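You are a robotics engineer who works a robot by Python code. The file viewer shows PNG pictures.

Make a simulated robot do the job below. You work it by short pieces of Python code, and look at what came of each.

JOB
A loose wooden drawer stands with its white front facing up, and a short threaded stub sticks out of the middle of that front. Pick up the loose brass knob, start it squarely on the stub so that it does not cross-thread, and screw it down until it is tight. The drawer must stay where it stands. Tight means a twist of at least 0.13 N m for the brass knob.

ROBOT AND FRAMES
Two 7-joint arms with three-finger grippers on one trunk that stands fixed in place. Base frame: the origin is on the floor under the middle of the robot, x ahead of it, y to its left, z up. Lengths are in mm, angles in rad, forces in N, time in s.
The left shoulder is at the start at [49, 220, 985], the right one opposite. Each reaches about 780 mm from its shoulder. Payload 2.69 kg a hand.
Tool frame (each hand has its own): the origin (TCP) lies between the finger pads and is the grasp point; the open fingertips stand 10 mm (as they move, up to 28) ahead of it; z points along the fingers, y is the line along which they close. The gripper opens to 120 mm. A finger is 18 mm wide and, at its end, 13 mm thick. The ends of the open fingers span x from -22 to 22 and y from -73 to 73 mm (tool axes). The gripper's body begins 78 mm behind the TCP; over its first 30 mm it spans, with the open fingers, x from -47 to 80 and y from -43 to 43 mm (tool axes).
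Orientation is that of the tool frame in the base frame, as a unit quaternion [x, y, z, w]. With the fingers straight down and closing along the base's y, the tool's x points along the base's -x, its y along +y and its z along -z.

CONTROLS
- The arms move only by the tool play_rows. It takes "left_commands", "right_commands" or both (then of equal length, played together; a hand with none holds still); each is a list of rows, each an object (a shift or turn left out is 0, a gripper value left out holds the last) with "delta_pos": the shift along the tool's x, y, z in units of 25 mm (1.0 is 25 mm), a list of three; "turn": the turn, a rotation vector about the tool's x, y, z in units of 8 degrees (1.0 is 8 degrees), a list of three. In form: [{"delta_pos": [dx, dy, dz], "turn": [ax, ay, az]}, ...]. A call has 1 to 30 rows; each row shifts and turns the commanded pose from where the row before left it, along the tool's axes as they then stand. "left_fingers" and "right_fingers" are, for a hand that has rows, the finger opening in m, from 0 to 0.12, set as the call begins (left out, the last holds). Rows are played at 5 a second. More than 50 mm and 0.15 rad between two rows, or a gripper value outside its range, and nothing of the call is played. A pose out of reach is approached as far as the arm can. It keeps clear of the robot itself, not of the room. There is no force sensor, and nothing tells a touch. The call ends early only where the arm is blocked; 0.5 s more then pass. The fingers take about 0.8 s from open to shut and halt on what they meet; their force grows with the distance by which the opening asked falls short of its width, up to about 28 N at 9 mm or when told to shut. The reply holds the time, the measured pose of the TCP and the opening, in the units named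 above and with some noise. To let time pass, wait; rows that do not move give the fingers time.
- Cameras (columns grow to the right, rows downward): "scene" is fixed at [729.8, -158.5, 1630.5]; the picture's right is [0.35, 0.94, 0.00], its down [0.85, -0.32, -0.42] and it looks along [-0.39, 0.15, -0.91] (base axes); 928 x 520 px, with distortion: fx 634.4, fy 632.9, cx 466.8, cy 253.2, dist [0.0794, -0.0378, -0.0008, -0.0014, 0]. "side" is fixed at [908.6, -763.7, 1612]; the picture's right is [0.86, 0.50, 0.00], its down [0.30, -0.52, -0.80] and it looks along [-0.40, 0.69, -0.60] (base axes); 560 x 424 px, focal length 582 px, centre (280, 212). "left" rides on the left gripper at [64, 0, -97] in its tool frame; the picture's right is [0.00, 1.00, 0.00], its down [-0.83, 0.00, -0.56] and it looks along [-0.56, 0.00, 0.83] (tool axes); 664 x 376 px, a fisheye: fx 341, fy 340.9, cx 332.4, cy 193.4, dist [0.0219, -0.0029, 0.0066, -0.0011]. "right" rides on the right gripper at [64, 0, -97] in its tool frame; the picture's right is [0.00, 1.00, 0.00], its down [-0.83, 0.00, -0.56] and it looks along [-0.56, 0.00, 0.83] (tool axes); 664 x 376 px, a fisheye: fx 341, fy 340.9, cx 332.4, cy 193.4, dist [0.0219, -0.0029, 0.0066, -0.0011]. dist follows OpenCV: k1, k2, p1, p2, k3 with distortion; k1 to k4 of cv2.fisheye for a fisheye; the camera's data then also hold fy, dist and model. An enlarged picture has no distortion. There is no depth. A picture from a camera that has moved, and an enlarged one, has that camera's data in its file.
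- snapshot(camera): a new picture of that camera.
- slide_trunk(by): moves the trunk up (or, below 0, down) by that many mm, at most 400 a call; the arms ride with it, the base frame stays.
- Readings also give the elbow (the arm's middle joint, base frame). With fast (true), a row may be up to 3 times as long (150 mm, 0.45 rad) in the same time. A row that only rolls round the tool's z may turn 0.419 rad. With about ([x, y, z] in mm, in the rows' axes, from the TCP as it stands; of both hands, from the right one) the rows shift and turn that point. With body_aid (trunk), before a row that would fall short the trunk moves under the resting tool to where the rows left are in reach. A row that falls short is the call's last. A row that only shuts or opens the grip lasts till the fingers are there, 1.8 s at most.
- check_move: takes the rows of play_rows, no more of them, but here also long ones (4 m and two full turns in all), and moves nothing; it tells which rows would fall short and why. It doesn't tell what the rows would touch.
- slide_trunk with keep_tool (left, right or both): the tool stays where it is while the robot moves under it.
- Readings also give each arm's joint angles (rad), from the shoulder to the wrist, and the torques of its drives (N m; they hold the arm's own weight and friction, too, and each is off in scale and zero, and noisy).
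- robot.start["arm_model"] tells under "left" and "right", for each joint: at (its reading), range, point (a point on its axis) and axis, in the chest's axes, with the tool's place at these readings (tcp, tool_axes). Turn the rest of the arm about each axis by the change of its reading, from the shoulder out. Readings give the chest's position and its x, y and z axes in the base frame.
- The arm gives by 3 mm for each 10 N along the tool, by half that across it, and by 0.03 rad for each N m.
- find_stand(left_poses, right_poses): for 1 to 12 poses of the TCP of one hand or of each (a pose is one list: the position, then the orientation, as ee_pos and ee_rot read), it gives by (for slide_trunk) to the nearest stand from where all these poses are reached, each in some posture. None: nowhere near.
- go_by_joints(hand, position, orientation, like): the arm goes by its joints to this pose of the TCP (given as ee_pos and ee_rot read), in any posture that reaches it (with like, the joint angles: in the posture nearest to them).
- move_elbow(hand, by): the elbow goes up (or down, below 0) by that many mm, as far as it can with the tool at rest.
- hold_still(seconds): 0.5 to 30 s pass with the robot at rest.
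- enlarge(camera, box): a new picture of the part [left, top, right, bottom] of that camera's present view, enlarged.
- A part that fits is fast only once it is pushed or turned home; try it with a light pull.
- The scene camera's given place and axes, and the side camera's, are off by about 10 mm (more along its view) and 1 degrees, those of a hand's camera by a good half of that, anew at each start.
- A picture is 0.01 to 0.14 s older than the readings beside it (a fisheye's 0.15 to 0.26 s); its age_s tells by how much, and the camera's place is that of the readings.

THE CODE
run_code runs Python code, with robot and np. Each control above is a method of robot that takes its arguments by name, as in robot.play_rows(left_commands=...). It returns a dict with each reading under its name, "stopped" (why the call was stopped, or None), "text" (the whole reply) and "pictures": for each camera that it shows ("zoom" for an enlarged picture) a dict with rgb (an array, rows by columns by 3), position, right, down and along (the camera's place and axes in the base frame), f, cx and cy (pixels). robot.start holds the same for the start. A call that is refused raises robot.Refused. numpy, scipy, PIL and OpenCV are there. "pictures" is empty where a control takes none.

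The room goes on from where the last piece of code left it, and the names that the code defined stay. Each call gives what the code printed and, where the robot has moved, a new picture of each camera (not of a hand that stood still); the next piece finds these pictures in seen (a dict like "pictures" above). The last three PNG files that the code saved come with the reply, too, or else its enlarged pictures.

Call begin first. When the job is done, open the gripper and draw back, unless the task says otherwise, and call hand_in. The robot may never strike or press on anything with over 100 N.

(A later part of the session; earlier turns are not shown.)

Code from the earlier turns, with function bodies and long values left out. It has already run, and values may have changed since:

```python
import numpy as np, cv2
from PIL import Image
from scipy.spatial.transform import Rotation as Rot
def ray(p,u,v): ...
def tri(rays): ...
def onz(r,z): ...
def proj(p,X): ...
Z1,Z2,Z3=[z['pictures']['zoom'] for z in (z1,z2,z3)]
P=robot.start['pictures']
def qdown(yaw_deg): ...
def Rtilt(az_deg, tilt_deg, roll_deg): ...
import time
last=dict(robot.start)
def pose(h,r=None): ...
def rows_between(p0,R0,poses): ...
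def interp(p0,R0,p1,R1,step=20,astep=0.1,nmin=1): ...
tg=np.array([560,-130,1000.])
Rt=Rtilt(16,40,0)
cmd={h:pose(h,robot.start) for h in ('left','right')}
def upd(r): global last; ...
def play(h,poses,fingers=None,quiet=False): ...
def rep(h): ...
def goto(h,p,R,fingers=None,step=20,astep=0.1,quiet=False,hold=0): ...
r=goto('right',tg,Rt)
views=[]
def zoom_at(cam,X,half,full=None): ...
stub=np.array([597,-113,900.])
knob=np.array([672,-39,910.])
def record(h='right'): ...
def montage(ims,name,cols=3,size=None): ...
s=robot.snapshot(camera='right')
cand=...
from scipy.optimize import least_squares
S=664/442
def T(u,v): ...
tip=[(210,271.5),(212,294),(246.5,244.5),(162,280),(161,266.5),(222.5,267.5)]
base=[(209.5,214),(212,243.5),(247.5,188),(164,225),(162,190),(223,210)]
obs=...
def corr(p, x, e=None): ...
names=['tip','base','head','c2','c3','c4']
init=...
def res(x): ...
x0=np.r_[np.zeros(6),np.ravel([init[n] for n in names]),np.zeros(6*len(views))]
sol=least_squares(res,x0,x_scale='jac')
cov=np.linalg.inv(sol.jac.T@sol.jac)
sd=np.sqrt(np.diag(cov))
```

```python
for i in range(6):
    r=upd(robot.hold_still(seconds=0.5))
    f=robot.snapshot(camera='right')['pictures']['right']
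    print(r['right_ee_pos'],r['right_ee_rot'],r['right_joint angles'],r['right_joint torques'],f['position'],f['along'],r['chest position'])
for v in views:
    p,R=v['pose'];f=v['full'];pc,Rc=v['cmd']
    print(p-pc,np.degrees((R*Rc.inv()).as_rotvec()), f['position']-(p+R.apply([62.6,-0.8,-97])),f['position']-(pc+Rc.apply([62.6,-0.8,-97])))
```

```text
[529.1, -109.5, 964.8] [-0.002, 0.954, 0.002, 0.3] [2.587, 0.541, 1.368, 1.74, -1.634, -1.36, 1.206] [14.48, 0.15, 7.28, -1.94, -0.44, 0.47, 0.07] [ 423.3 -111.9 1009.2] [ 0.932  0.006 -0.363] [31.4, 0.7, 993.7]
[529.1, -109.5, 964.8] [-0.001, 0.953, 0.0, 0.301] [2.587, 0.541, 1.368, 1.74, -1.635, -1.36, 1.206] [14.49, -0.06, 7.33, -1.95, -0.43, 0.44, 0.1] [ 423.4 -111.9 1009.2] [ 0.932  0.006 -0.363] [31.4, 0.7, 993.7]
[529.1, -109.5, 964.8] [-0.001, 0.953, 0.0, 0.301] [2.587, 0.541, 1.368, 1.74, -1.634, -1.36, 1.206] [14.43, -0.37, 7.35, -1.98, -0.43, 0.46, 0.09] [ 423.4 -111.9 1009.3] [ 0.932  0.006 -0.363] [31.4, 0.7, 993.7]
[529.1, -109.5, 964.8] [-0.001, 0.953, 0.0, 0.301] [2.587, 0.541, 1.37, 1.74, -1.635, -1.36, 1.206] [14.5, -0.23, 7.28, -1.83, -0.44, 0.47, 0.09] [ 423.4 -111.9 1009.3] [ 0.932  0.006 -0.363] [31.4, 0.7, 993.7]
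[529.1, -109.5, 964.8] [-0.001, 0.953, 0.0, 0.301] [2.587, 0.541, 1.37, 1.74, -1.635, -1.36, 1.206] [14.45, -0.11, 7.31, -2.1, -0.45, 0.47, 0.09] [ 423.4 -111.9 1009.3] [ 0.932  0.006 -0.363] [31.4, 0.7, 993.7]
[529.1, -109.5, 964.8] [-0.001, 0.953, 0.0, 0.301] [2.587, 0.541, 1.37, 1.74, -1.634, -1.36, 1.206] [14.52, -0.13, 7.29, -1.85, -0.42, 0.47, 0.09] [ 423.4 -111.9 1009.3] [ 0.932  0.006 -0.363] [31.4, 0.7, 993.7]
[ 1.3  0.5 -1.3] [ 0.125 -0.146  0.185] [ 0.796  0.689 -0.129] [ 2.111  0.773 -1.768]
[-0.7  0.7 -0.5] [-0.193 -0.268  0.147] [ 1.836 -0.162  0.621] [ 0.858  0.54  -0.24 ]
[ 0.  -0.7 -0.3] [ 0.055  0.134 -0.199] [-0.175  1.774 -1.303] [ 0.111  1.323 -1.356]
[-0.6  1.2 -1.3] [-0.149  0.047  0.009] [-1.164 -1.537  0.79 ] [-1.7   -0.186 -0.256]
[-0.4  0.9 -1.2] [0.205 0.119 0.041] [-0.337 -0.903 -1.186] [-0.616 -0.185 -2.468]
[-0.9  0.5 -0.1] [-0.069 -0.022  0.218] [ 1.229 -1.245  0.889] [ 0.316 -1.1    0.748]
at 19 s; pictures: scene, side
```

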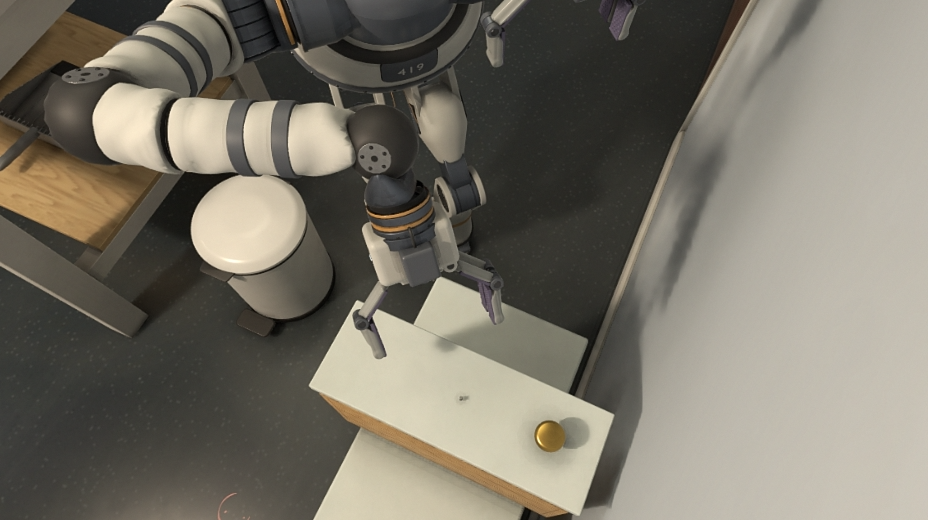

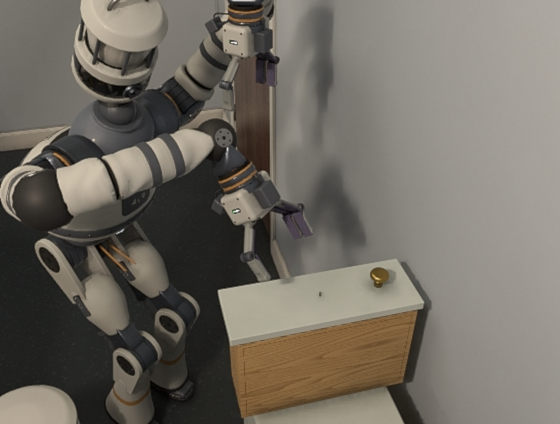

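```python
def pts_from(y):
    cx,cy,z,yaw,L,W,hs,kx,ky,kh=y
    a=np.array([np.cos(yaw),np.sin(yaw),0]);b=np.array([-a[1],a[0],0]);c=np.array([cx,cy,z])
    return {'tip':c+[0,0,hs],'base':c,'head':np.array([kx,ky,z+kh]),'c1':c-a*L/2+b*W/2,'c2':c-a*L/2-b*W/2,'c3':c+a*L/2+b*W/2,'c4':c+a*L/2-b*W/2}
views.append({'full':P['right']})
obs+=[('tip',6,Z3,(128,197),2),('base',6,Z3,(124,174),3),('c3',6,Z3,(652,367),3),('c4',6,Z3,(313,529),3),('c1',6,P['right'],(331,146),1),('c2',6,P['right'],(256,216),1),('head',6,Z3,(387.5,438),4)]
def res(x):
    pts=pts_from(x[6:16]);E=x[16:].reshape(-1,6)
    r=[x[:3]/4,x[3:6]/0.008,(E[:,:3]/0.8).ravel(),(E[:,3:]/0.002).ravel()]
    for n,i,p,uv,s in obs: r.append((proj(corr(p,x[:6],E[i]),pts[n])-uv)/s)
    return np.concatenate(r)
x0=np.r_[np.zeros(6),[597,-113,896,0.785,335,115,8,672,-39,21],np.zeros(6*len(views))]
sol=least_squares(res,x0,x_scale='jac')
cov=np.linalg.inv(sol.jac.T@sol.jac);sd=np.sqrt(np.diag(cov))
print('cost',sol.cost,'mount',sol.x[:3],np.degrees(sol.x[3:6]),sd[:3],np.degrees(sd[3:6]))
print(sol.x[6:16],sd[6:16])
print(sol.x[16:].reshape(-1,6)*[1,1,1,57,57,57])
print(res(sol.x)[6+42:].reshape(-1,2).T)
XR=sol.x[:6].copy();Y=sol.x[6:16].copy()
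r=goto('right',*cmd['right'],fingers=34,hold=4)
zf=robot.enlarge(camera='right',box=[212,40,452,280])['pictures']['zoom']
zs=robot.enlarge(camera='side',box=[200,170,340,290])['pictures']['zoom']
```

```text
cost 29.107253479893835 mount [ 4.215 -0.691  4.607] [-0.518 -0.058 -0.083] [1.072 2.23  1.168] [0.146 0.186 0.161]
[ 603.976 -108.69   893.964    0.78   341.443  117.331    8.311  682.726  -30.484   23.531] [0.8   1.001 2.82  0.004 2.516 0.97  0.145 1.537 1.404 0.619]
[[-0.335 -0.496  0.496  0.033 -0.06  -0.001]
 [-0.644 -0.221 -0.823 -0.026  0.077 -0.034]
 [ 0.757  0.022  0.812  0.048 -0.103  0.005]
 [ 0.36  -0.528 -0.22  -0.003 -0.044  0.029]
 [ 0.268  0.67   1.144  0.076 -0.098 -0.092]
 [-0.235  0.521 -0.851  0.015  0.071  0.038]
 [-0.171  0.032 -0.558 -0.027  0.102  0.076]]
[[-0.169 -0.005  0.015  0.155 -0.018 -0.081 -0.219  0.025  0.232  0.101  0.073  0.05   0.107 -0.186 -0.179  0.114 -0.101 -0.277 -0.312 -0.446  1.193  0.492
  -1.825  2.231 -0.835  0.456  0.198 -0.461 -0.667  1.261 -0.269  1.268 -1.161  0.341]
 [-0.143 -0.099  0.201 -0.672 -0.095  0.148  0.014 -0.487  0.237 -0.427  0.092 -0.415  0.586 -0.328 -0.105  0.238 -0.279  0.416  0.075  0.205  0.345  1.165
   0.138  1.304  1.004  0.117  0.061 -1.664 -1.672  0.304  0.642  2.703  1.234 -0.296]]
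right t 20.7 pos [ 529.  -109.5  964.9] err [-1.   0.5 -0.1] rot err(deg,base) [-0.034 -0.057  0.109] open 33.4
at 21 s; pictures: scene, right, side, 202_zoom.png, 203_zoom.png
```

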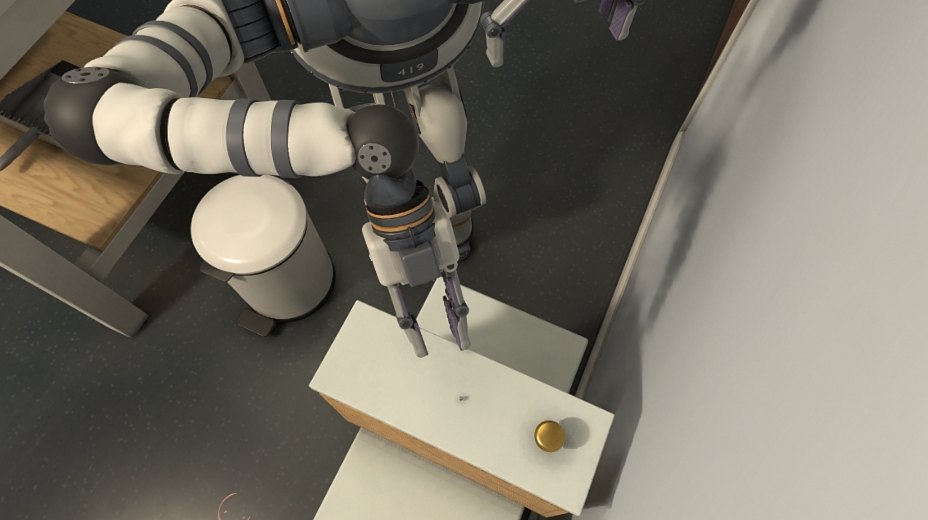

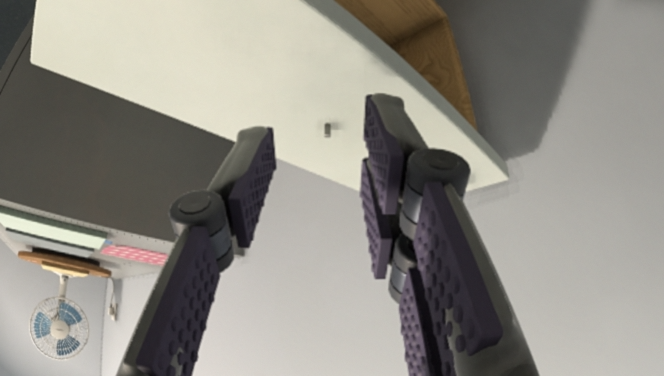

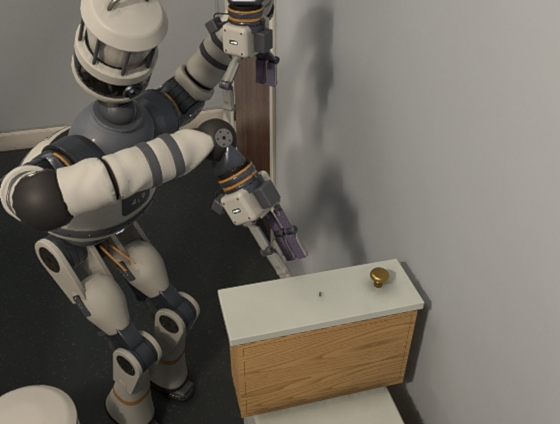

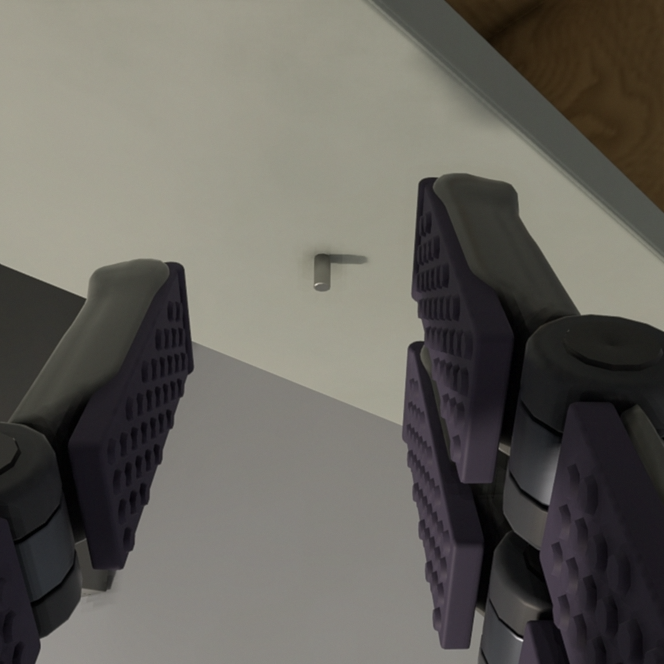

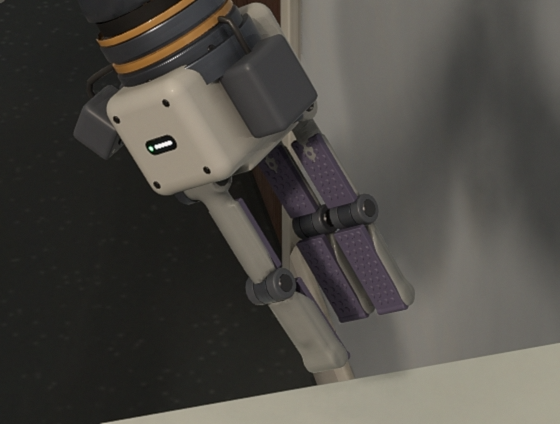

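```python
# mean given mount in tool frame
Ms=[];Cs=[]
for v in views[:6]:
    p,R=v['pose'];f=v['full'];Ms.append(R.inv().apply(f['position']-p));Cs.append(R.inv().as_matrix()@np.c_[f['right'],f['down'],f['along']])
p,R=pose('right',robot.start);f=P['right'];Ms.append(R.inv().apply(f['position']-p));Cs.append(R.inv().as_matrix()@np.c_[f['right'],f['down'],f['along']])
M0=np.mean(Ms,0);C0=Rot.from_matrix(Cs).mean().as_matrix()
def intool(p,x=None):
    q=dict(p);q['position']=M0;q['right'],q['down'],q['along']=C0.T
    return corr(q,XR if x is None else x)
q=intool(zf);print(M0,q['position'],q['right'],q['along'])
for uv,x in [((420,181),22),((413,297),4),((408,345),-4),((403,438),-22),((184,265),9),((193,371),-9),((461,480),4),((443,646),-22),((125,565),-9)]:
    o,d=ray(q,*uv);print(uv,o+d*(x-o[0])/d[0])
# knob silhouette
def brass(rgb):
    a=rgb.astype(float);return (a[...,0]-a[...,2])/(a.sum(2)+30)
for i in (4,5,0):
    z=corr(views[i]['knob'],XR,sol.x[16:].reshape(-1,6)[i])
    m=(brass(z['rgb'])>0.13).astype(np.uint8)
    cs,_=cv2.findContours(m,cv2.RETR_EXTERNAL,cv2.CHAIN_APPROX_NONE);c=max(cs,key=len)[:,0]
    K=np.array([Y[7],Y[8],0]);d=K-z['position'];d[2]=0;d/=np.linalg.norm(d);s=np.cross([0,0,1],d)
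    out=[]
    for u,v in c:
        o,dd=ray(z,u,v);X=o+dd*((K-o)@d)/(dd@d);out.append([(X-K)@s,X[2]-Y[2]])
    out=np.array(out)
    print(i,'elev',np.degrees(np.arctan2(z['position'][2]-Y[2]-20,np.linalg.norm((K-z['position'])[:2]))),'w',out[:,0].min(),out[:,0].max(),'h',out[:,1].min(),out[:,1].max())
    print([ (h,round(np.ptp(out[abs(out[:,1]-h)<.3,0]),1)) for h in range(0,34,2) if (abs(out[:,1]-h)<.3).sum()>1])
```

```text
[ 62.652  -0.886 -97.005] [ 60.689   3.339 -92.791] [0.005 1.    0.001] [-0.563  0.002  0.827]
(420, 181) [22.    15.82  27.616]
(413, 297) [ 4.    15.837 27.231]
(408, 345) [-4.    15.445 26.442]
(403, 438) [-22.     15.572  26.342]
(184, 265) [  9.    -19.216  27.443]
(193, 371) [ -9.    -19.293  26.434]
(461, 480) [  4.     17.554 -19.14 ]
(443, 646) [-22.     17.553 -19.73 ]
(125, 565) [ -9.    -21.044 -19.049]
4 elev 19.220352469592708 w -17.231663376725482 16.77324147270074 h -3.8939906527638186 32.84516266436583
[(0, np.float64(15.7)), (2, np.float64(15.8)), (4, np.float64(15.8)), (6, np.float64(15.9)), (8, np.float64(15.8)), (10, np.float64(15.8)), (12, np.float64(15.6)), (14, np.float64(15.8)), (16, np.float64(25.1)), (18, np.float64(30.4)), (20, np.float64(32.8)), (22, np.float64(33.9)), (24, np.float64(33.7)), (26, np.float64(33.3)), (28, np.float64(31.6)), (30, np.float64(28.2)), (32, np.float64(16.3))]
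5 elev 19.056306168945873 w -17.4352741070416 16.536460802107932 h -3.758416035380833 32.944542409892506
[(0, np.float64(15.8)), (2, np.float64(15.8)), (4, np.float64(15.7)), (6, np.float64(15.7)), (8, np.float64(15.8)), (10, np.float64(15.9)), (12, np.float64(15.5)), (14, np.float64(15.2)), (16, np.float64(24.4)), (18, np.float64(29.8)), (20, np.float64(32.8)), (22, np.float64(33.7)), (24, np.float64(33.9)), (26, np.float64(33.3)), (28, np.float64(31.9)), (30, np.float64(28.4)), (32, np.float64(18.0))]
0 elev 24.498158197960546 w -17.440754013859653 16.472824589746214 h -5.125427162151141 33.84944203110638
[(0, np.float64(15.6)), (2, np.float64(15.7)), (4, np.float64(15.5)), (6, np.float64(15.6)), (8, np.float64(15.6)), (10, np.float64(15.9)), (12, np.float64(14.5)), (14, np.float64(22.8)), (16, np.float64(28.5)), (18, np.float64(31.7)), (20, np.float64(33.3)), (22, np.float64(33.9)), (24, np.float64(33.5)), (26, np.float64(33.0)), (28, np.float64(31.5)), (30, np.float64(28.8)), (32, np.float64(23.2))]
at 21 s; pictures: none, as the robot has not moved
```

```python
pad=[((420,181),22,1,0),((413,297),4,1,0),((408,345),-4,1,0),((403,438),-22,1,0),((184,265),9,-1,0),((193,371),-9,-1,0),((461,480),4,1,1),((443,646),-22,1,1),((125,565),-9,-1,1)]
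padopen=[((149,152),9,-1),((160,193),-9,-1),((499,120),22,1),((487,166),4,1),((483,186),-4,1),((471,222),-22,1)]
def res2(x):
    r=[res(x[:-12])]
    zt,yt,zr,yr,zo,yo=x[-12:-6];e=x[-6:]
    r.append([(zt-27)/1,(zo-10)/1,(yo-60)/1.5]);r.append(e[:3]/0.3);r.append(e[3:]/0.001)
    q=dict(zf);q['position']=M0;q['right'],q['down'],q['along']=C0.T;q=corr(q,x[:6],e)
    for uv,xx,sg,k in pad: r.append((proj(q,[xx,sg*(yr if k else yt),zr if k else zt])-uv)/4)
    q=dict(P['right']);q['position']=M0;q['right'],q['down'],q['along']=C0.T;q=corr(q,x[:6],e)
    for uv,xx,sg in padopen: r.append((proj(q,[xx,sg*yo,zo])-uv)/1.5)
    return np.concatenate(r)
sol2=least_squares(res2,np.r_[sol.x,27,17,-19,18,10,60,np.zeros(6)],x_scale='jac')
cov=np.linalg.inv(sol2.jac.T@sol2.jac);sd=np.sqrt(np.diag(cov))
print('cost',sol2.cost,'mount',sol2.x[:3],np.degrees(sol2.x[3:6]),sd[:3],np.degrees(sd[3:6]))
print(sol2.x[6:16],sd[6:16]);print(sol2.x[-12:]);print(res2(sol2.x)[-30:].reshape(-1,2).T)
XR=sol2.x[:6].copy();Y=sol2.x[6:16].copy();ET=sol2.x[-6:].copy()
def intool(p):
    q=dict(p);q['position']=M0;q['right'],q['down'],q['along']=C0.T
    return corr(q,XR,ET)
ZC=18.
def gp(C,az,t=35,zc=None):
    R=Rtilt(az,t,0);return np.array(C,float)-R.apply([0,0,ZC if zc is None else zc]),R
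Kc=np.array([Y[7],Y[8],Y[2]+23.4]);Sc=np.array([Y[0],Y[1],Y[2]+23.4])
def check(h,way):
    rows=rows_between(*cmd[h],way);return robot.check_move(**{h+'_commands':rows})['text']
for t in (35,37,40):
    print(t,check('right',[gp(Kc+[-40,-12,45],16,t),gp(Kc+[0,0,30],16,t),gp(Kc,16,t)]))
way=[gp(Sc+[0,0,40],10)]+[gp(Sc+[0,0,8],a) for a in range(10,96,5)]
print(check('right',way))
way=[gp(Sc+[0,0,40],10)]+[gp(Sc+[0,0,8],a) for a in range(10,-76,-5)]
print(check('right',way))
```

```text
cost 33.26287618940876 mount [ 5.615 -0.871  5.804] [-0.477  0.009 -0.166] [0.496 0.594 0.932] [0.135 0.162 0.123]
[ 603.866 -107.139  893.604    0.782  340.01   116.926    8.294  682.159  -29.113   23.445] [0.741 0.543 0.976 0.003 1.782 0.748 0.137 1.463 1.093 0.607]
[ 27.071  17.298 -18.642  19.146   9.325  61.433  -0.04    0.146   0.054  -0.      0.     -0.   ]
[[-0.027 -0.184  0.31   0.033 -0.087  0.218  0.069 -0.204 -0.12   0.136  0.682 -0.122  0.408 -0.272  0.365]
 [ 0.207  0.3   -0.177 -0.124  0.257 -0.233  0.12  -0.449  0.33   0.273  0.242  0.105 -0.001 -0.974  0.079]]
35 every row is in reach
37 every row is in reach
40 every row is in reach
right hand would fall short: row 18, 19 (row 18: the arm is stretched; short by 1.0 mm and 0.052 rad; no clear posture reaches the last pose from here; it does with the tool turned by [0.035, -0.419, -0.297] rad about the base axes; with body_aid the robot looks for a place from which the rows are in reach)
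right hand would fall short: row 18, 19 (row 18: the arm is stretched; short by 2.0 mm and 0.105 rad; no clear posture reaches the last pose from here; it does with the tool turned by [0.436, -0.192, 0.209] rad about the base axes; with body_aid the robot looks for a place from which the rows are in reach)
at 21 s; pictures: scene, side
```

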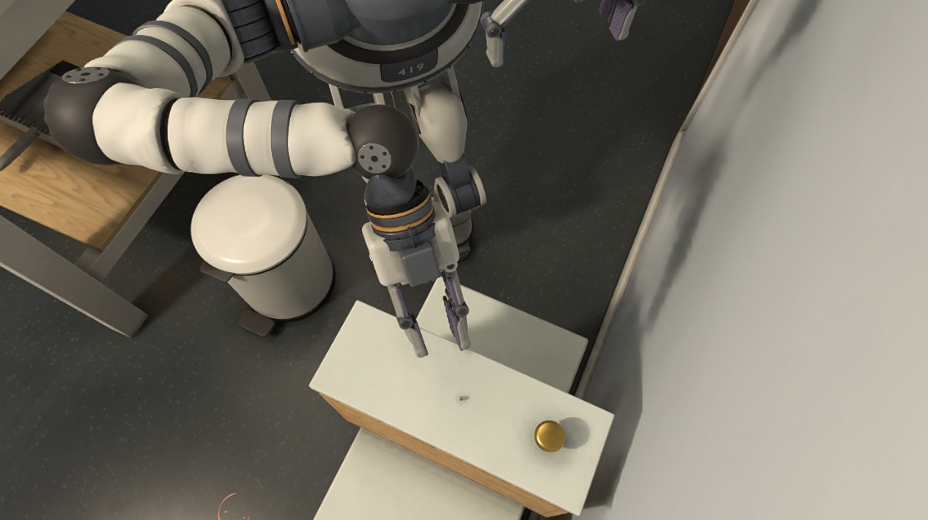

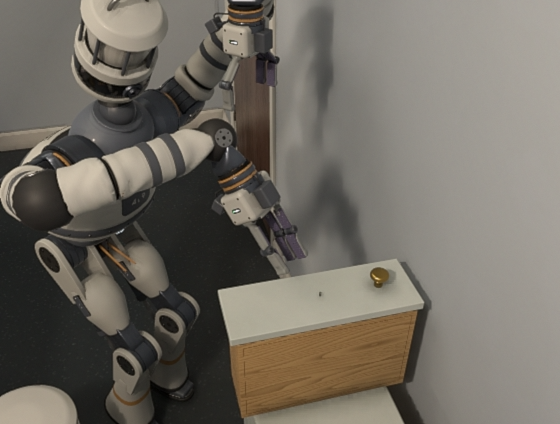

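```python
r=goto('right',*gp(Kc+[-30,-8,45],16),fingers=58)
r=goto('right',*gp(Kc+[0,0,28],16),step=10,hold=2)
print(r['text'])
def shot(cam,X,half):
    f=robot.snapshot(camera=cam)['pictures'][cam]
    if cam=='right':
        u,v=proj(corr(f,XR),X)
    else: u,v=proj(f,X)
    H,W=f['rgb'].shape[:2]
    u=min(max(u,half),W-half);v=min(max(v,half),H-half)
    return robot.enlarge(camera=cam,box=[int(u-half),int(v-half),int(u+half),int(v+half)])['pictures']['zoom']
zh=shot('right',Kc-[0,0,8],80)
zs=robot.enlarge(camera='side',box=[310,200,430,300])['pictures']['zoom']
```

```text
right t 22.5 pos [641.1 -38.1 975.6] err [-1.134  1.859 -1.148] rot err(deg,base) [-0.191  0.665  0.363] open 57.7
right t 23.8 pos [671.7 -31.5 957.3] err [-0.534  0.459 -2.448] rot err(deg,base) [0.002 0.327 0.289] open 57.7
clock: 23.8
left_ee_pos: [329.5, 99.0, 1126.7]
left_ee_rot: [0.0, 1.0, 0.0, 0.002]
left_opening: 119.7
left_joint angles: [2.965, 0.38, 1.508, 1.34, -0.724, -2.016, 1.134]
left_joint torques: [9.13, 1.64, 4.18, -3.41, -0.02, 0.01, -0.03]
left_elbow: [212.4, 301.4, 1209.7]
right_ee_pos: [671.7, -31.5, 957.3]
right_ee_rot: [-0.135, 0.945, 0.043, 0.295]
right_opening: 57.7
right_joint angles: [2.358, 0.026, 1.433, 0.651, -1.468, -1.201, 0.367]
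right_joint torques: [19.23, 2.1, 4.49, -0.7, -0.04, 0.98, 0.11]
right_elbow: [323.8, -202.8, 1077.7]
right joints allow a turn about the tool's z of: [2.618, -3.316]
trunk travel left (down, up): [-355.0, 83.0]
chest position: [32.3, 0.7, 991.4]
chest axes: [[0.9045, 0.0, -0.4264], [0.0, 1.0, 0.0], [0.4264, 0.0, 0.9045]]
at 24 s; pictures: scene, right, side, 214_zoom.png, 215_zoom.png
```

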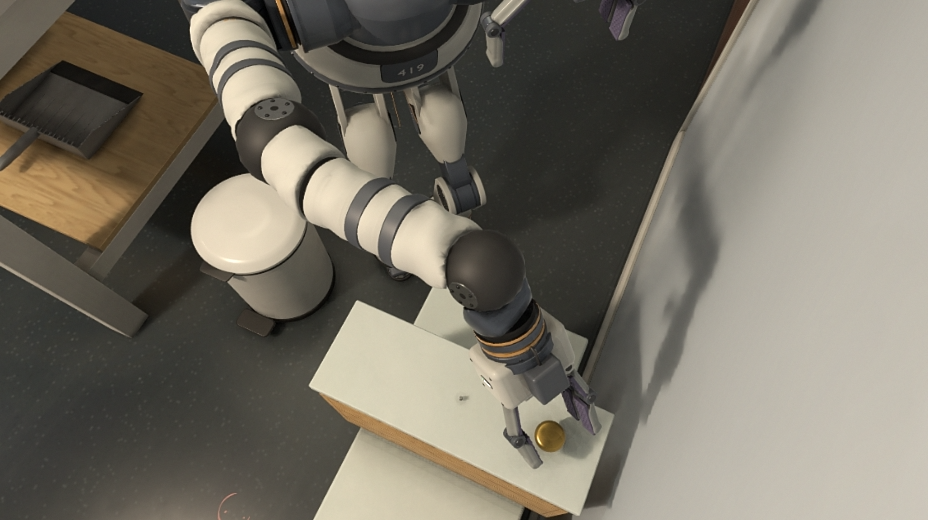

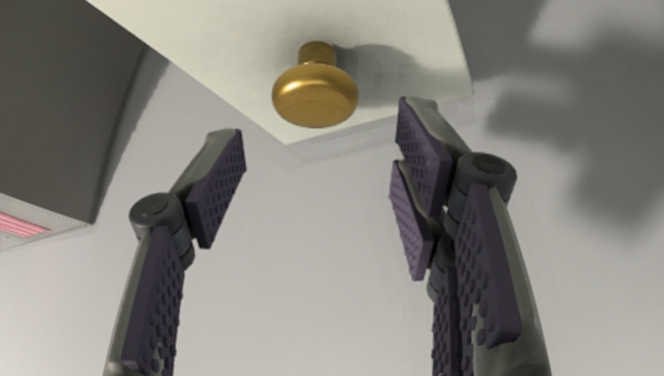

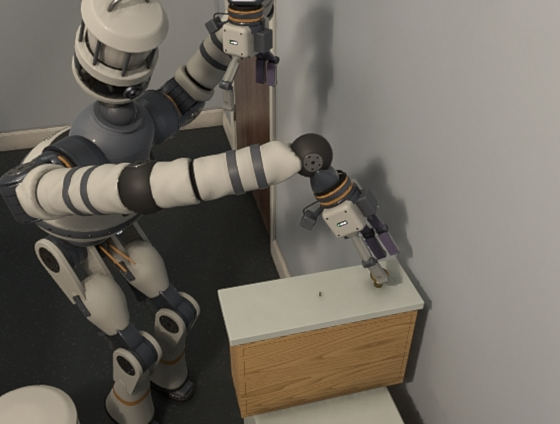

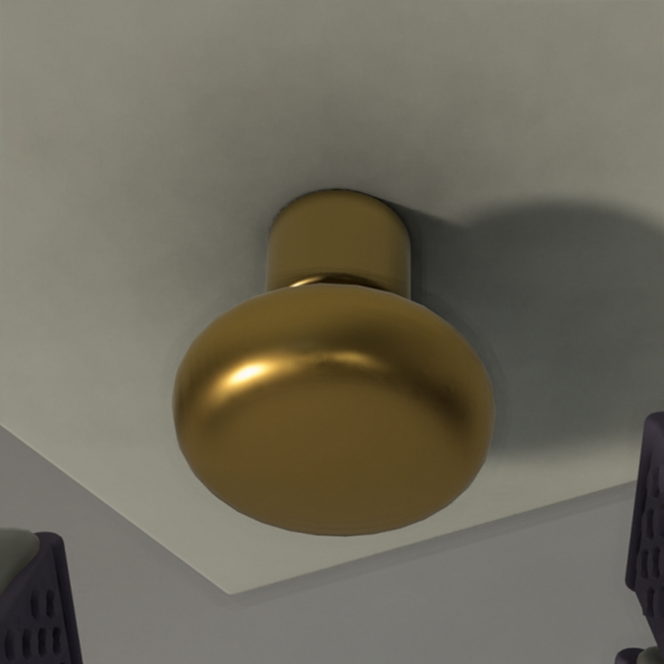

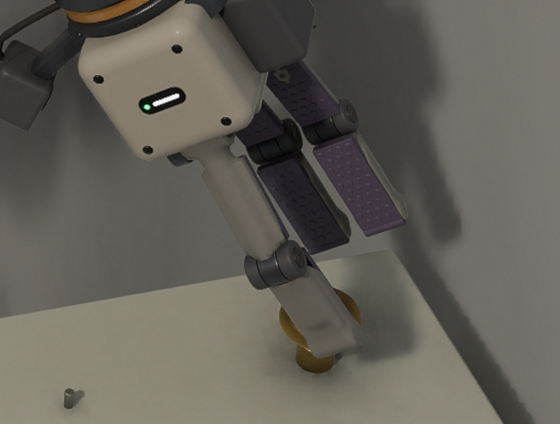

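```python
from scipy.ndimage import gaussian_filter, map_coordinates
def contour(z,thr=0.12,nbg=True):
    a=gaussian_filter(z['rgb'].astype(float),(0.8,0.8,0))
    b=(a[...,0]-a[...,2])/(a.sum(2)+30)
    m=(b>thr).astype(np.uint8)
    cs,_=cv2.findContours(m,cv2.RETR_EXTERNAL,cv2.CHAIN_APPROX_NONE)
    c=max(cs,key=cv2.contourArea)[:,0].astype(float)
    # outward normals
    t=gaussian_filter(np.roll(c,-2,0)-np.roll(c,2,0),(2,0),mode='wrap');n=np.c_[t[:,1],-t[:,0]];n/=np.linalg.norm(n,axis=1)[:,None]+1e-9
    if map_coordinates(b,(c+3*n).T[::-1],order=1).mean()>map_coordinates(b,(c-3*n).T[::-1],order=1).mean(): n=-n
    c=c+0.5*n
    o=(c+5*n).T[::-1]
    col=np.stack([map_coordinates(a[...,k],o,order=1,mode='nearest') for k in range(3)],1)
    ok=(c>3).all(1)&(c[:,0]<a.shape[1]-4)&(c[:,1]<a.shape[0]-4)
    if nbg: ok&=~(col[:,2]>col[:,1]*1.12)   # purple pads in front
    return c[ok]
def dirs(z,c):
    d=((c[:,0]-z['cx'])/z['f'])[:,None]*z['right']+((c[:,1]-z['cy'])/z['f'])[:,None]*z['down']+z['along']
    return d/np.linalg.norm(d,axis=1)[:,None]
def profile(q):
    rb,hb,rn,h1,hr,ht,e1,e2,rbb=q
    pts=[(0,0),(rbb-0.4,0),(rbb,0.4),(rb,hb-0.7),(rb-0.7,hb),(rn,hb+0.5)]
    th=np.linspace(0.35,np.pi/2,14)
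    pts+=[(max(rn,17*np.sin(a)**e1),hr-(hr-h1)*np.cos(a)**e1) for a in th[:-1]]
    th=np.linspace(np.pi/2,0,16)
    pts+=[(17*abs(np.sin(a))**e2,hr+(ht-hr)*abs(np.cos(a))**e2) for a in th]
    return np.array(pts)
from matplotlib.path import Path
def sdf(pr,r,h):
    Pn=np.stack([r,h],-1)[...,None,:];A=pr[:-1];B=pr[1:];D=B-A
    t=np.clip(((Pn-A)*D).sum(-1)/((D*D).sum(-1)+1e-12),0,1)
    d=np.linalg.norm(Pn-A-t[...,None]*D,axis=-1).min(-1)
    poly=np.r_[pr,pr[::-1]*[-1,1]]
    ins=Path(poly).contains_points(np.c_[r.ravel(),h.ravel()]).reshape(r.shape)
    return np.where(ins,-d,d)
def sdfgrid(pr):
    r,h=np.meshgrid(np.arange(0,30,.2),np.arange(-12,42,.2),indexing='ij');return sdf(pr,r,h)
def silres(G,o,d,B,ax):
    s0=((B+ax*15-o)*d).sum(1)
    s=s0[:,None]+np.arange(-24,24,0.25)[None]
    X=o+d[:,None,:]*s[...,None]-B
    h=X@ax;r=np.linalg.norm(X-h[...,None]*ax,axis=-1)
    return map_coordinates(G,[r/.2,(h+12)/.2],order=1,mode='nearest').min(1)
kv=[corr(views[i]['knob'],XR) for i in (0,1,3,4,5)]+[corr(zh,XR),corr(Z3,XR)]
ds=[dirs(z,contour(z)[::6]) for z in kv]
B0=np.array([Y[7],Y[8],Y[2]])
up=np.array([0,0,1.])
def rp(x):
    G=sdfgrid(profile(x[:9]));r=[]
    for k,(z,d) in enumerate(zip(kv,ds)):
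        r.append(silres(G,z['position'],d,B0+x[9+3*k:12+3*k],up)/0.15);r.append(x[9+3*k:12+3*k]/3)
    return np.concatenate(r)
t0=time.time()
sp=least_squares(rp,np.r_[7.9,12,6,16,23.4,29,1,.7,7.9,np.zeros(3*len(kv))],diff_step=None,loss='soft_l1',max_nfev=25,x_scale=1.0)
print(time.time()-t0,sp.x[:9],sp.x[9:].reshape(-1,3),np.std(rp(sp.x))*.15)
PR=profile(sp.x[:9]);G=sdfgrid(PR)
import matplotlib;matplotlib.use('Agg');import matplotlib.pyplot as plt
plt.figure(figsize=(6,9))
for k,(z,d) in enumerate(zip(kv,ds)):
    B=B0+sp.x[9+3*k:12+3*k];o=z['position'];s=((B+up*15-o)*d).sum(1)[:,None]+np.arange(-25,25,.5)
    X=o+d[:,None]*s[...,None]-B
    plt.plot(np.linalg.norm(X[...,:2],axis=-1).T,X[...,2].T,'k',lw=.15)
plt.plot(*PR.T,'r');plt.xlim(0,20);plt.ylim(-2,32);plt.gca().set_aspect(1);plt.grid();plt.savefig('a.png')
```

```text
Traceback (most recent call last):
  File "code14", line 29, in <module>
    from matplotlib.path import Path
ModuleNotFoundError: No module named 'matplotlib'
at 24 s; pictures: none, as the robot has not moved
```

```python
def sdf(pr,r,h):
    Pn=np.stack([r,h],-1)[...,None,:];A=pr[:-1];B=pr[1:];D=B-A
    t=np.clip(((Pn-A)*D).sum(-1)/((D*D).sum(-1)+1e-12),0,1)
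    d=np.linalg.norm(Pn-A-t[...,None]*D,axis=-1).min(-1)
    hh=h[...,None];cross=((A[:,1]>hh)!=(B[:,1]>hh))&(r[...,None]<A[:,0]+(hh-A[:,1])*D[:,0]/(D[:,1]+1e-12))
    return np.where(cross.sum(-1)%2==1,-d,d)
def sdfgrid(pr):
    r,h=np.meshgrid(np.arange(0,30,.2),np.arange(-12,42,.2)+1e-7,indexing='ij');return sdf(pr,r,h)
def silres(G,o,d,B,ax):
    s0=((B+ax*15-o)*d).sum(1)
    s=s0[:,None]+np.arange(-24,24,0.25)[None]
    X=o+d[:,None,:]*s[...,None]-B
    h=X@ax;r=np.linalg.norm(X-h[...,None]*ax,axis=-1)
    return map_coordinates(G,[r/.2,(h+12)/.2],order=1,mode='nearest').min(1)
kv=[corr(views[i]['knob'],XR) for i in (0,1,3,4,5)]+[corr(zh,XR),corr(Z3,XR)]
ds=[dirs(z,contour(z)[::6]) for z in kv]
B0=np.array([Y[7],Y[8],Y[2]])
up=np.array([0,0,1.])
_gc={}
def rp(x):
    key=tuple(x[:9])
    if key not in _gc: _gc[key]=sdfgrid(profile(x[:9]))
    G=_gc[key];r=[]
    for k,(z,d) in enumerate(zip(kv,ds)):
        r.append(silres(G,z['position'],d,B0+x[9+3*k:12+3*k],up)/0.15);r.append(x[9+3*k:12+3*k]/3)
    return np.concatenate(r)
t0=time.time()
sp=least_squares(rp,np.r_[7.9,12,6,16,23.4,29,1,.7,7.9,np.zeros(3*len(kv))],loss='soft_l1',max_nfev=15,x_scale=1.0)
print(time.time()-t0,sp.x[:9],sp.x[9:].reshape(-1,3),np.std(rp(sp.x))*.15)
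PR=profile(sp.x[:9]);G=sdfgrid(PR)
im=np.full((850,500,3),255,np.uint8)
def px(r,h): return np.c_[r*25*16,(32-h)*25*16].astype(np.int32)
for k,(z,d) in enumerate(zip(kv,ds)):
    B=B0+sp.x[9+3*k:12+3*k];o=z['position'];s=((B+up*15-o)*d).sum(1)[:,None]+np.arange(-25,25,.5)
    X=o+d[:,None]*s[...,None]-B
    for x in X[::2]: cv2.polylines(im,[px(np.linalg.norm(x[:,:2],axis=1),x[:,2])],False,(120,120,120),1,cv2.LINE_AA,4)
cv2.polylines(im,[px(*PR.T)],False,(255,0,0),1,cv2.LINE_AA,4)
Image.fromarray(im).save('a.png')
```

```text
code14:27: RuntimeWarning: divide by zero encountered in scalar power
  pts+=[(17*abs(np.sin(a))**e2,hr+(ht-hr)*abs(np.cos(a))**e2) for a in th]
code15:4: RuntimeWarning: invalid value encountered in divide
  t=np.clip(((Pn-A)*D).sum(-1)/((D*D).sum(-1)+1e-12),0,1)
59.230257749557495 [ 7.921 12.8    6.021 15.898 23.323 30.755  1.083  0.5    7.935] [[ 1.428  0.533 -2.337]
 [ 0.067 -0.334  0.727]
 [-1.598 -0.165 -0.567]
 [ 0.245  0.317 -3.019]
 [ 2.45  -0.637 -0.268]
 [-3.605 -1.624  0.784]
 [ 2.077 -0.044 -0.846]] 0.12528822005098436
at 24 s; pictures: a.png
```

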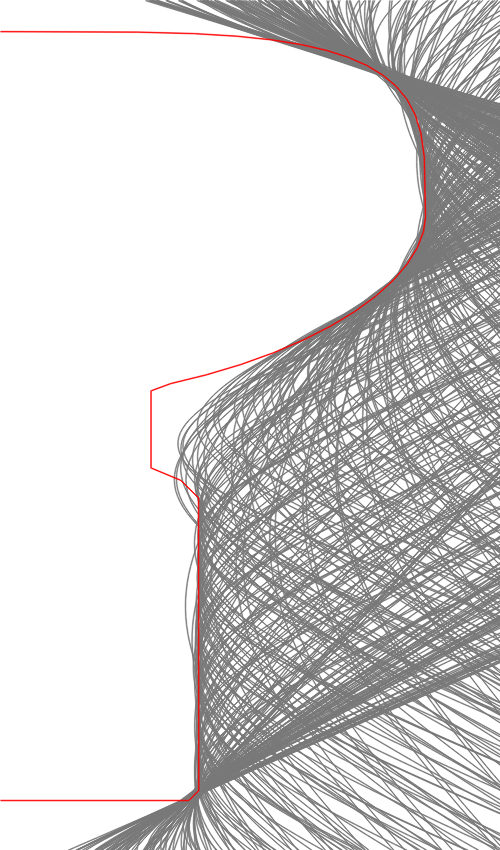

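```python
def fitknob(zq,B,ax,free_tilt=True,c=None,tiltsig=None):
    c=contour(zq)[::4] if c is None else c
    d=dirs(zq,c);ax=np.array(ax,float)
    e1=np.cross(ax,zq['right']);e1/=np.linalg.norm(e1);e2=np.cross(ax,e1)
    def un(x):
        a=ax+(e1*x[3]+e2*x[4])*0.05*(1 if free_tilt else 0);a/=np.linalg.norm(a)
        return B+ax*23.4+x[:3]-a*23.4,a
    def f(x):
        b,a=un(x);return np.r_[silres(G,zq['position'],d,b,a)/0.1,x[3:]*0.1]
    x=np.zeros(5)
    s=least_squares(f,x,loss='soft_l1',diff_step=None)
    s=least_squares(f,s.x,loss='cauchy')
    b,a=un(s.x);r=f(s.x)[:-2]*0.1
    return b,a,float(np.median(abs(r))),float((abs(r)<0.25).mean())
def knob_tool(z,guess=None,free_tilt=True):
    R=cmd['right'][1];ax=R.inv().apply(up)
    g=np.array([0,0,ZC]) if guess is None else guess
    b,a,m,fr=fitknob(intool(z),g-ax*23.4,ax,free_tilt)
    return b,a,m,fr
def tell(b,a,m,fr):
    R=cmd['right'][1];c=b+a*23.4
    print('rim centre(tool)',c,'base(tool)',b,'off from grip pt (base axes)',R.apply(c-[0,0,ZC]),'axis(base)',R.apply(a),'tilt',round(np.degrees(np.arccos(R.apply(a)[2])),2),'fit',round(m,3),round(fr,2))
R=cmd['right'][1]
g=np.array([0,0,ZC])+R.inv().apply([0,0,-28])
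tell(*knob_tool(zh,g));tell(*knob_tool(zh,g,False))
Kg=Kc+[-1.5,-1,2]
r=goto('right',*gp(Kg+[0,0,8],16),step=5,hold=2,fingers=52)
zh2=shot('right',Kc-[0,0,8],80)
g=np.array([0,0,ZC])+R.inv().apply([0,0,-8])
tell(*knob_tool(zh2,g));tell(*knob_tool(zh2,g,False))
zc=robot.enlarge(camera='scene',box=[480,385,640,475])['pictures']['zoom']
zs=robot.enlarge(camera='side',box=[330,230,430,305])['pictures']['zoom']
```

```text
rim centre(tool) [18.215 -1.705 39.016] base(tool) [31.178 -1.763 58.497] off from grip pt (base axes) [ -2.286  -2.429 -27.663] axis(base) [-0.024 -0.004  1.   ] tilt 1.37 fit 0.067 0.85
code16:23: RuntimeWarning: invalid value encountered in arccos
  print('rim centre(tool)',c,'base(tool)',b,'off from grip pt (base axes)',R.apply(c-[0,0,ZC]),'axis(base)',R.apply(a),'tilt',round(np.degrees(np.arccos(R.apply(a)[2])),2),'fit',round(m,3),round(fr,2))
rim centre(tool) [18.408 -1.654 38.298] base(tool) [31.83  -1.654 57.467] off from grip pt (base axes) [ -2.847  -2.537 -27.186] axis(base) [0. 0. 1.] tilt nan fit 0.101 0.97
right t 25.4 pos [671.9 -31.7 941.8] err [1.166 1.259 0.052] rot err(deg,base) [-0.076  0.095  0.246] open 52.1
rim centre(tool) [ 7.595 -1.713 23.855] base(tool) [20.829 -1.687 43.153] off from grip pt (base axes) [-2.279 -2.436 -9.153] axis(base) [-0.009 -0.004  1.   ] tilt 0.56 fit 0.07 0.97
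rim centre(tool) [ 7.649 -1.679 23.621] base(tool) [21.071 -1.679 42.789] off from grip pt (base axes) [-2.461 -2.452 -8.992] axis(base) [0. 0. 1.] tilt nan fit 0.085 0.92
at 25 s; pictures: scene, right, side, 219_zoom.png, 220_zoom.png, 221_zoom.png
```

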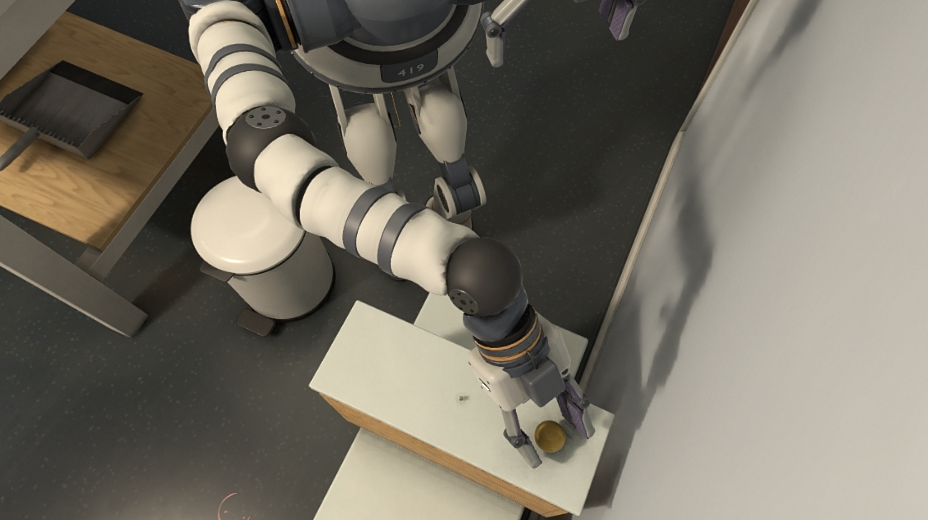

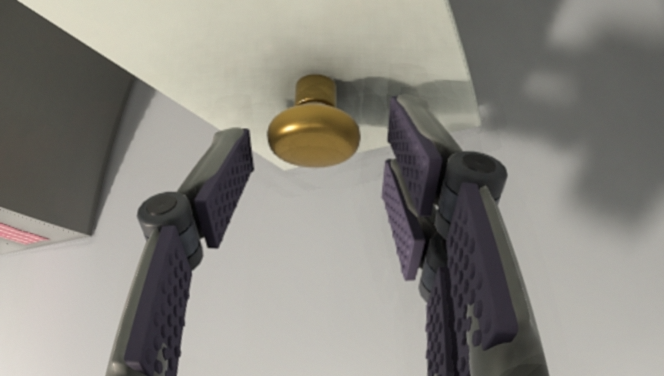

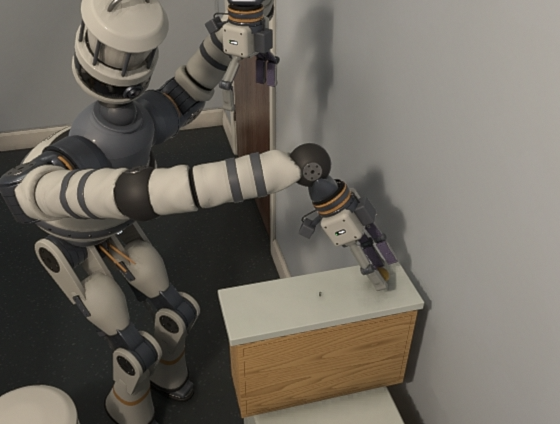

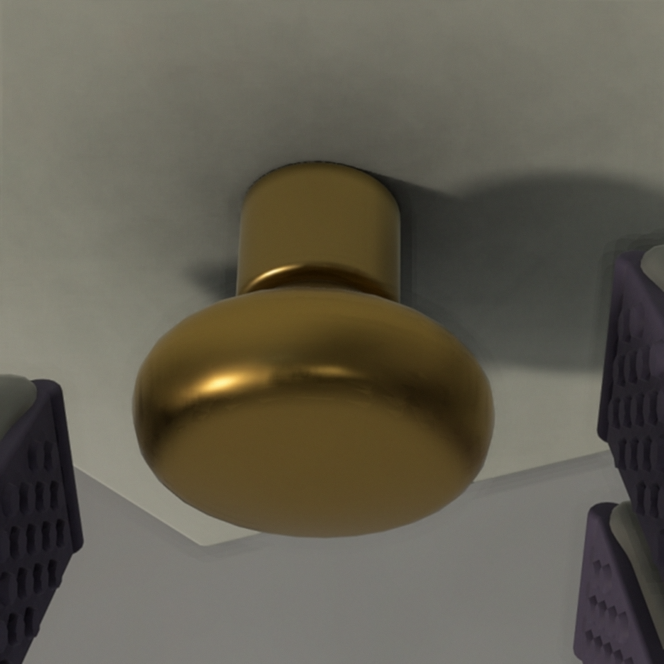

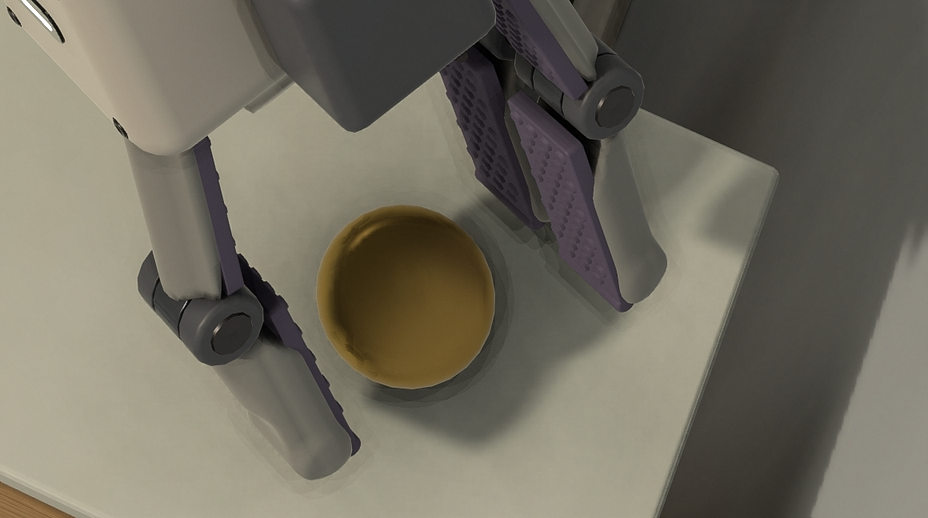

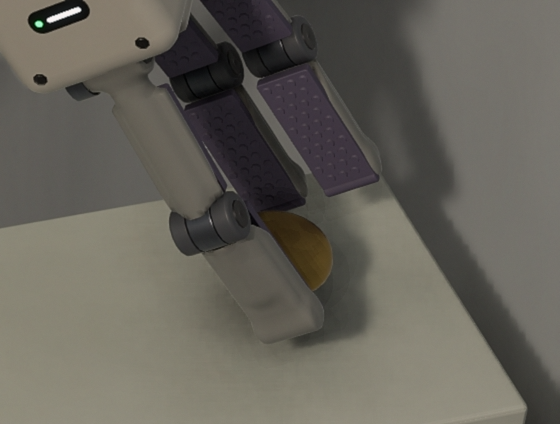

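```python
R=cmd['right'][1]
c=contour(zc);(cu,cv_),ax_,an=cv2.fitEllipse(c.astype(np.float32));print(cu,cv_,ax_)
zk=917
Kx=onz(ray(zc,cu,cv_),zk+1)
print('dia',np.mean(ax_)/zc['f']*((Kx-zc['position'])@zc['along']))
for uv,pt in (((358,447),[-9,-26.5,25.5]),((622,311),[-22,26.5,25.5]),((535,229),[4,26.5,25.5])):
    rel=R.apply(np.array(pt)-[0,0,ZC])
    X=onz(ray(zc,*uv),zk+9+rel[2])-rel
    print('knob - grip point',(Kx-X)[:2])
```

```text
404.9522705078125 296.1029357910156 (175.58387756347656, 184.84786987304688)
dia 33.897532637226746
knob - grip point [-3.756 -2.195]
knob - grip point [-3.725 -2.2  ]
knob - grip point [-3.615 -2.371]
at 25 s; pictures: none, as the robot has not moved
```

```python
Kg=Kg+[-3.2,-2.3,0]
r=goto('right',*gp(Kg+[0,0,0],16),step=4,hold=2)
zh3=shot('right',Kc-[0,0,8],80)
tell(*knob_tool(zh3,None,False))
zc=robot.enlarge(camera='scene',box=[480,385,640,475])['pictures']['zoom']
```

```text
right t 26.5 pos [668.6 -34.7 934.8] err [1.066 0.559 1.052] rot err(deg,base) [-0.076  0.095  0.246] open 52.1
rim centre(tool) [ 0.1   -0.512 20.234] base(tool) [13.522 -0.512 39.402] off from grip pt (base axes) [ 1.294 -0.162 -1.887] axis(base) [0. 0. 1.] tilt nan fit 0.065 0.94
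at 27 s; pictures: scene, right, side, 225_zoom.png, 226_zoom.png
```

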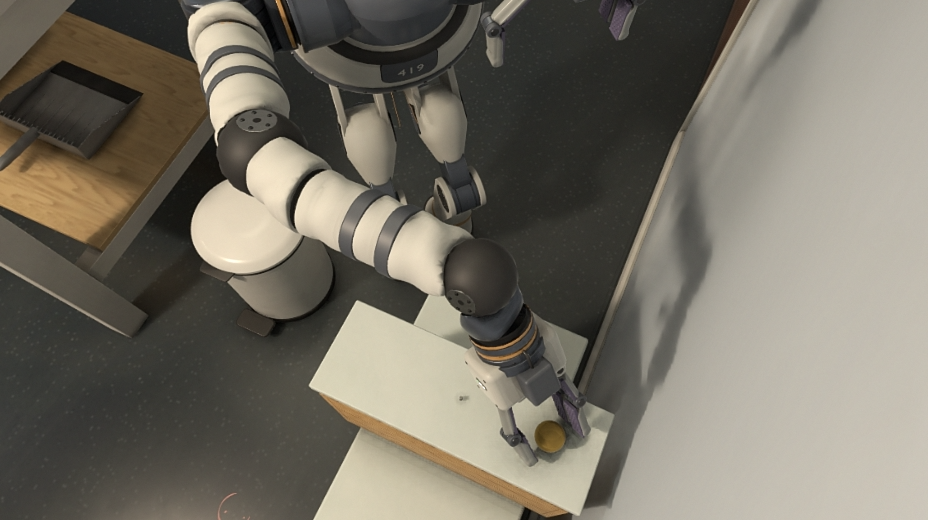

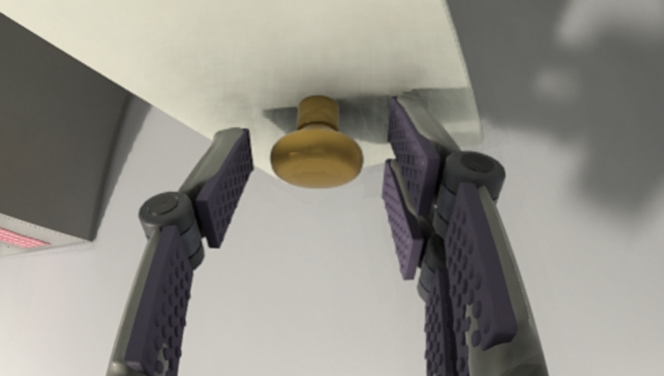

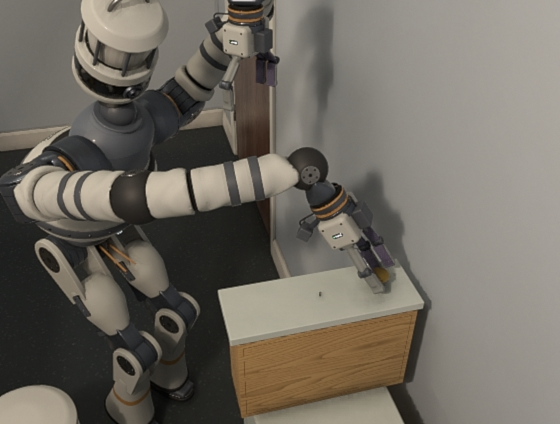

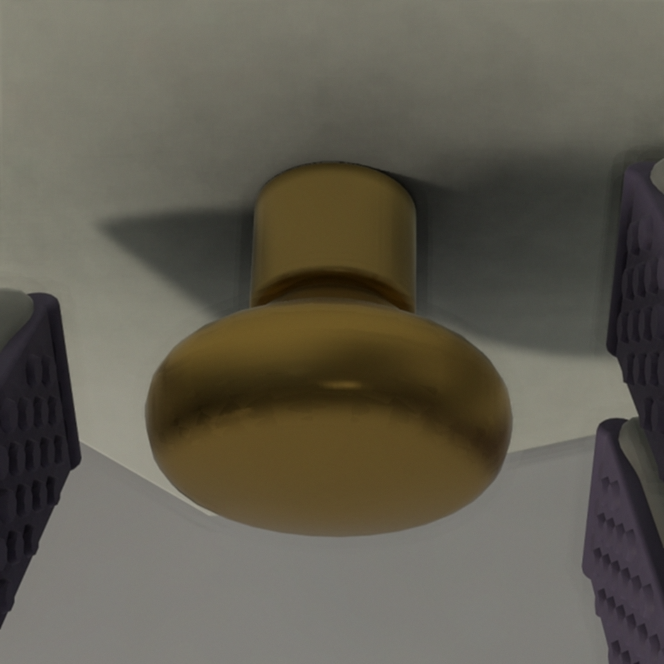

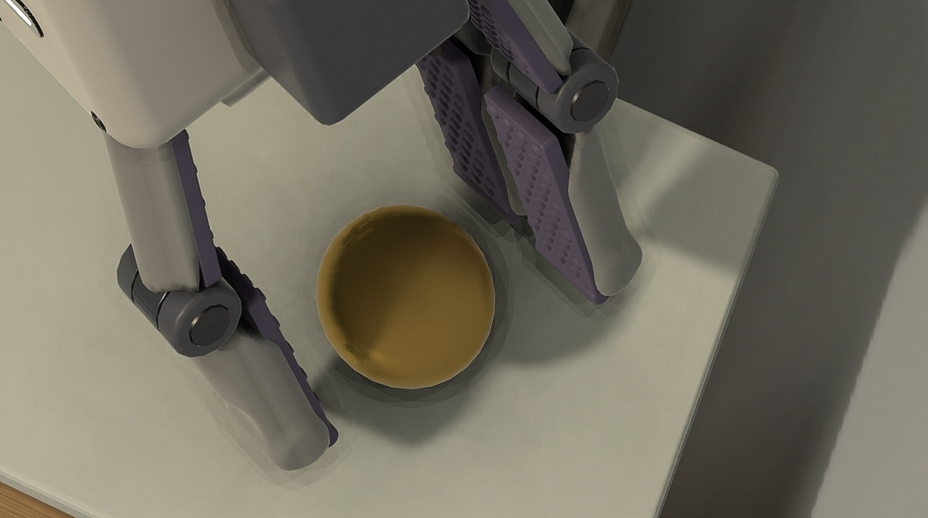

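```python
Kg=Kg+[0.6,-0.1,-1.5]
r=goto('right',*gp(Kg,16),step=4,hold=3,fingers=40)
z=shot('right',Kc-[0,0,8],80);tell(*knob_tool(z,None,True))
r=goto('right',*gp(Kg,16),hold=3,fingers=31)
z=shot('right',Kc-[0,0,8],80);tell(*knob_tool(z,None,True))
r=goto('right',*gp(Kg,16),hold=3,fingers=26)
z=shot('right',Kc-[0,0,8],80);tell(*knob_tool(z,None,True))
zc=robot.enlarge(camera='scene',box=[480,385,640,475])['pictures']['zoom']
```

```text
right t 27.4 pos [667.4 -34.  931.8] err [-0.734  1.359 -0.448] rot err(deg,base) [-0.076  0.095  0.246] open 40.0
rim centre(tool) [-1.105 -0.512 19.099] base(tool) [12.299 -0.478 38.28 ] off from grip pt (base axes) [ 1.617 -0.068 -0.267] axis(base) [-0.    -0.002  1.   ] tilt 0.1 fit 0.059 0.94
right t 28.8 pos [667.4 -34.  931.7] err [-0.734  1.359 -0.548] rot err(deg,base) [-0.076  0.095  0.246] open 32.8
rim centre(tool) [-1.129  0.096 18.825] base(tool) [12.351  0.193 37.952] off from grip pt (base axes) [ 1.318  0.478 -0.028] axis(base) [ 0.004 -0.003  1.   ] tilt 0.29 fit 0.053 0.92
right t 30.2 pos [667.4 -34.  931.7] err [-0.734  1.359 -0.548] rot err(deg,base) [-0.076  0.095  0.246] open 32.8
rim centre(tool) [-1.183  0.093 18.835] base(tool) [12.291  0.225 37.966] off from grip pt (base axes) [ 1.366  0.488 -0.005] axis(base) [ 0.004 -0.005  1.   ] tilt 0.36 fit 0.056 0.92
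at 30 s; pictures: scene, right, side, 233_zoom.png, 236_zoom.png, 237_zoom.png
```

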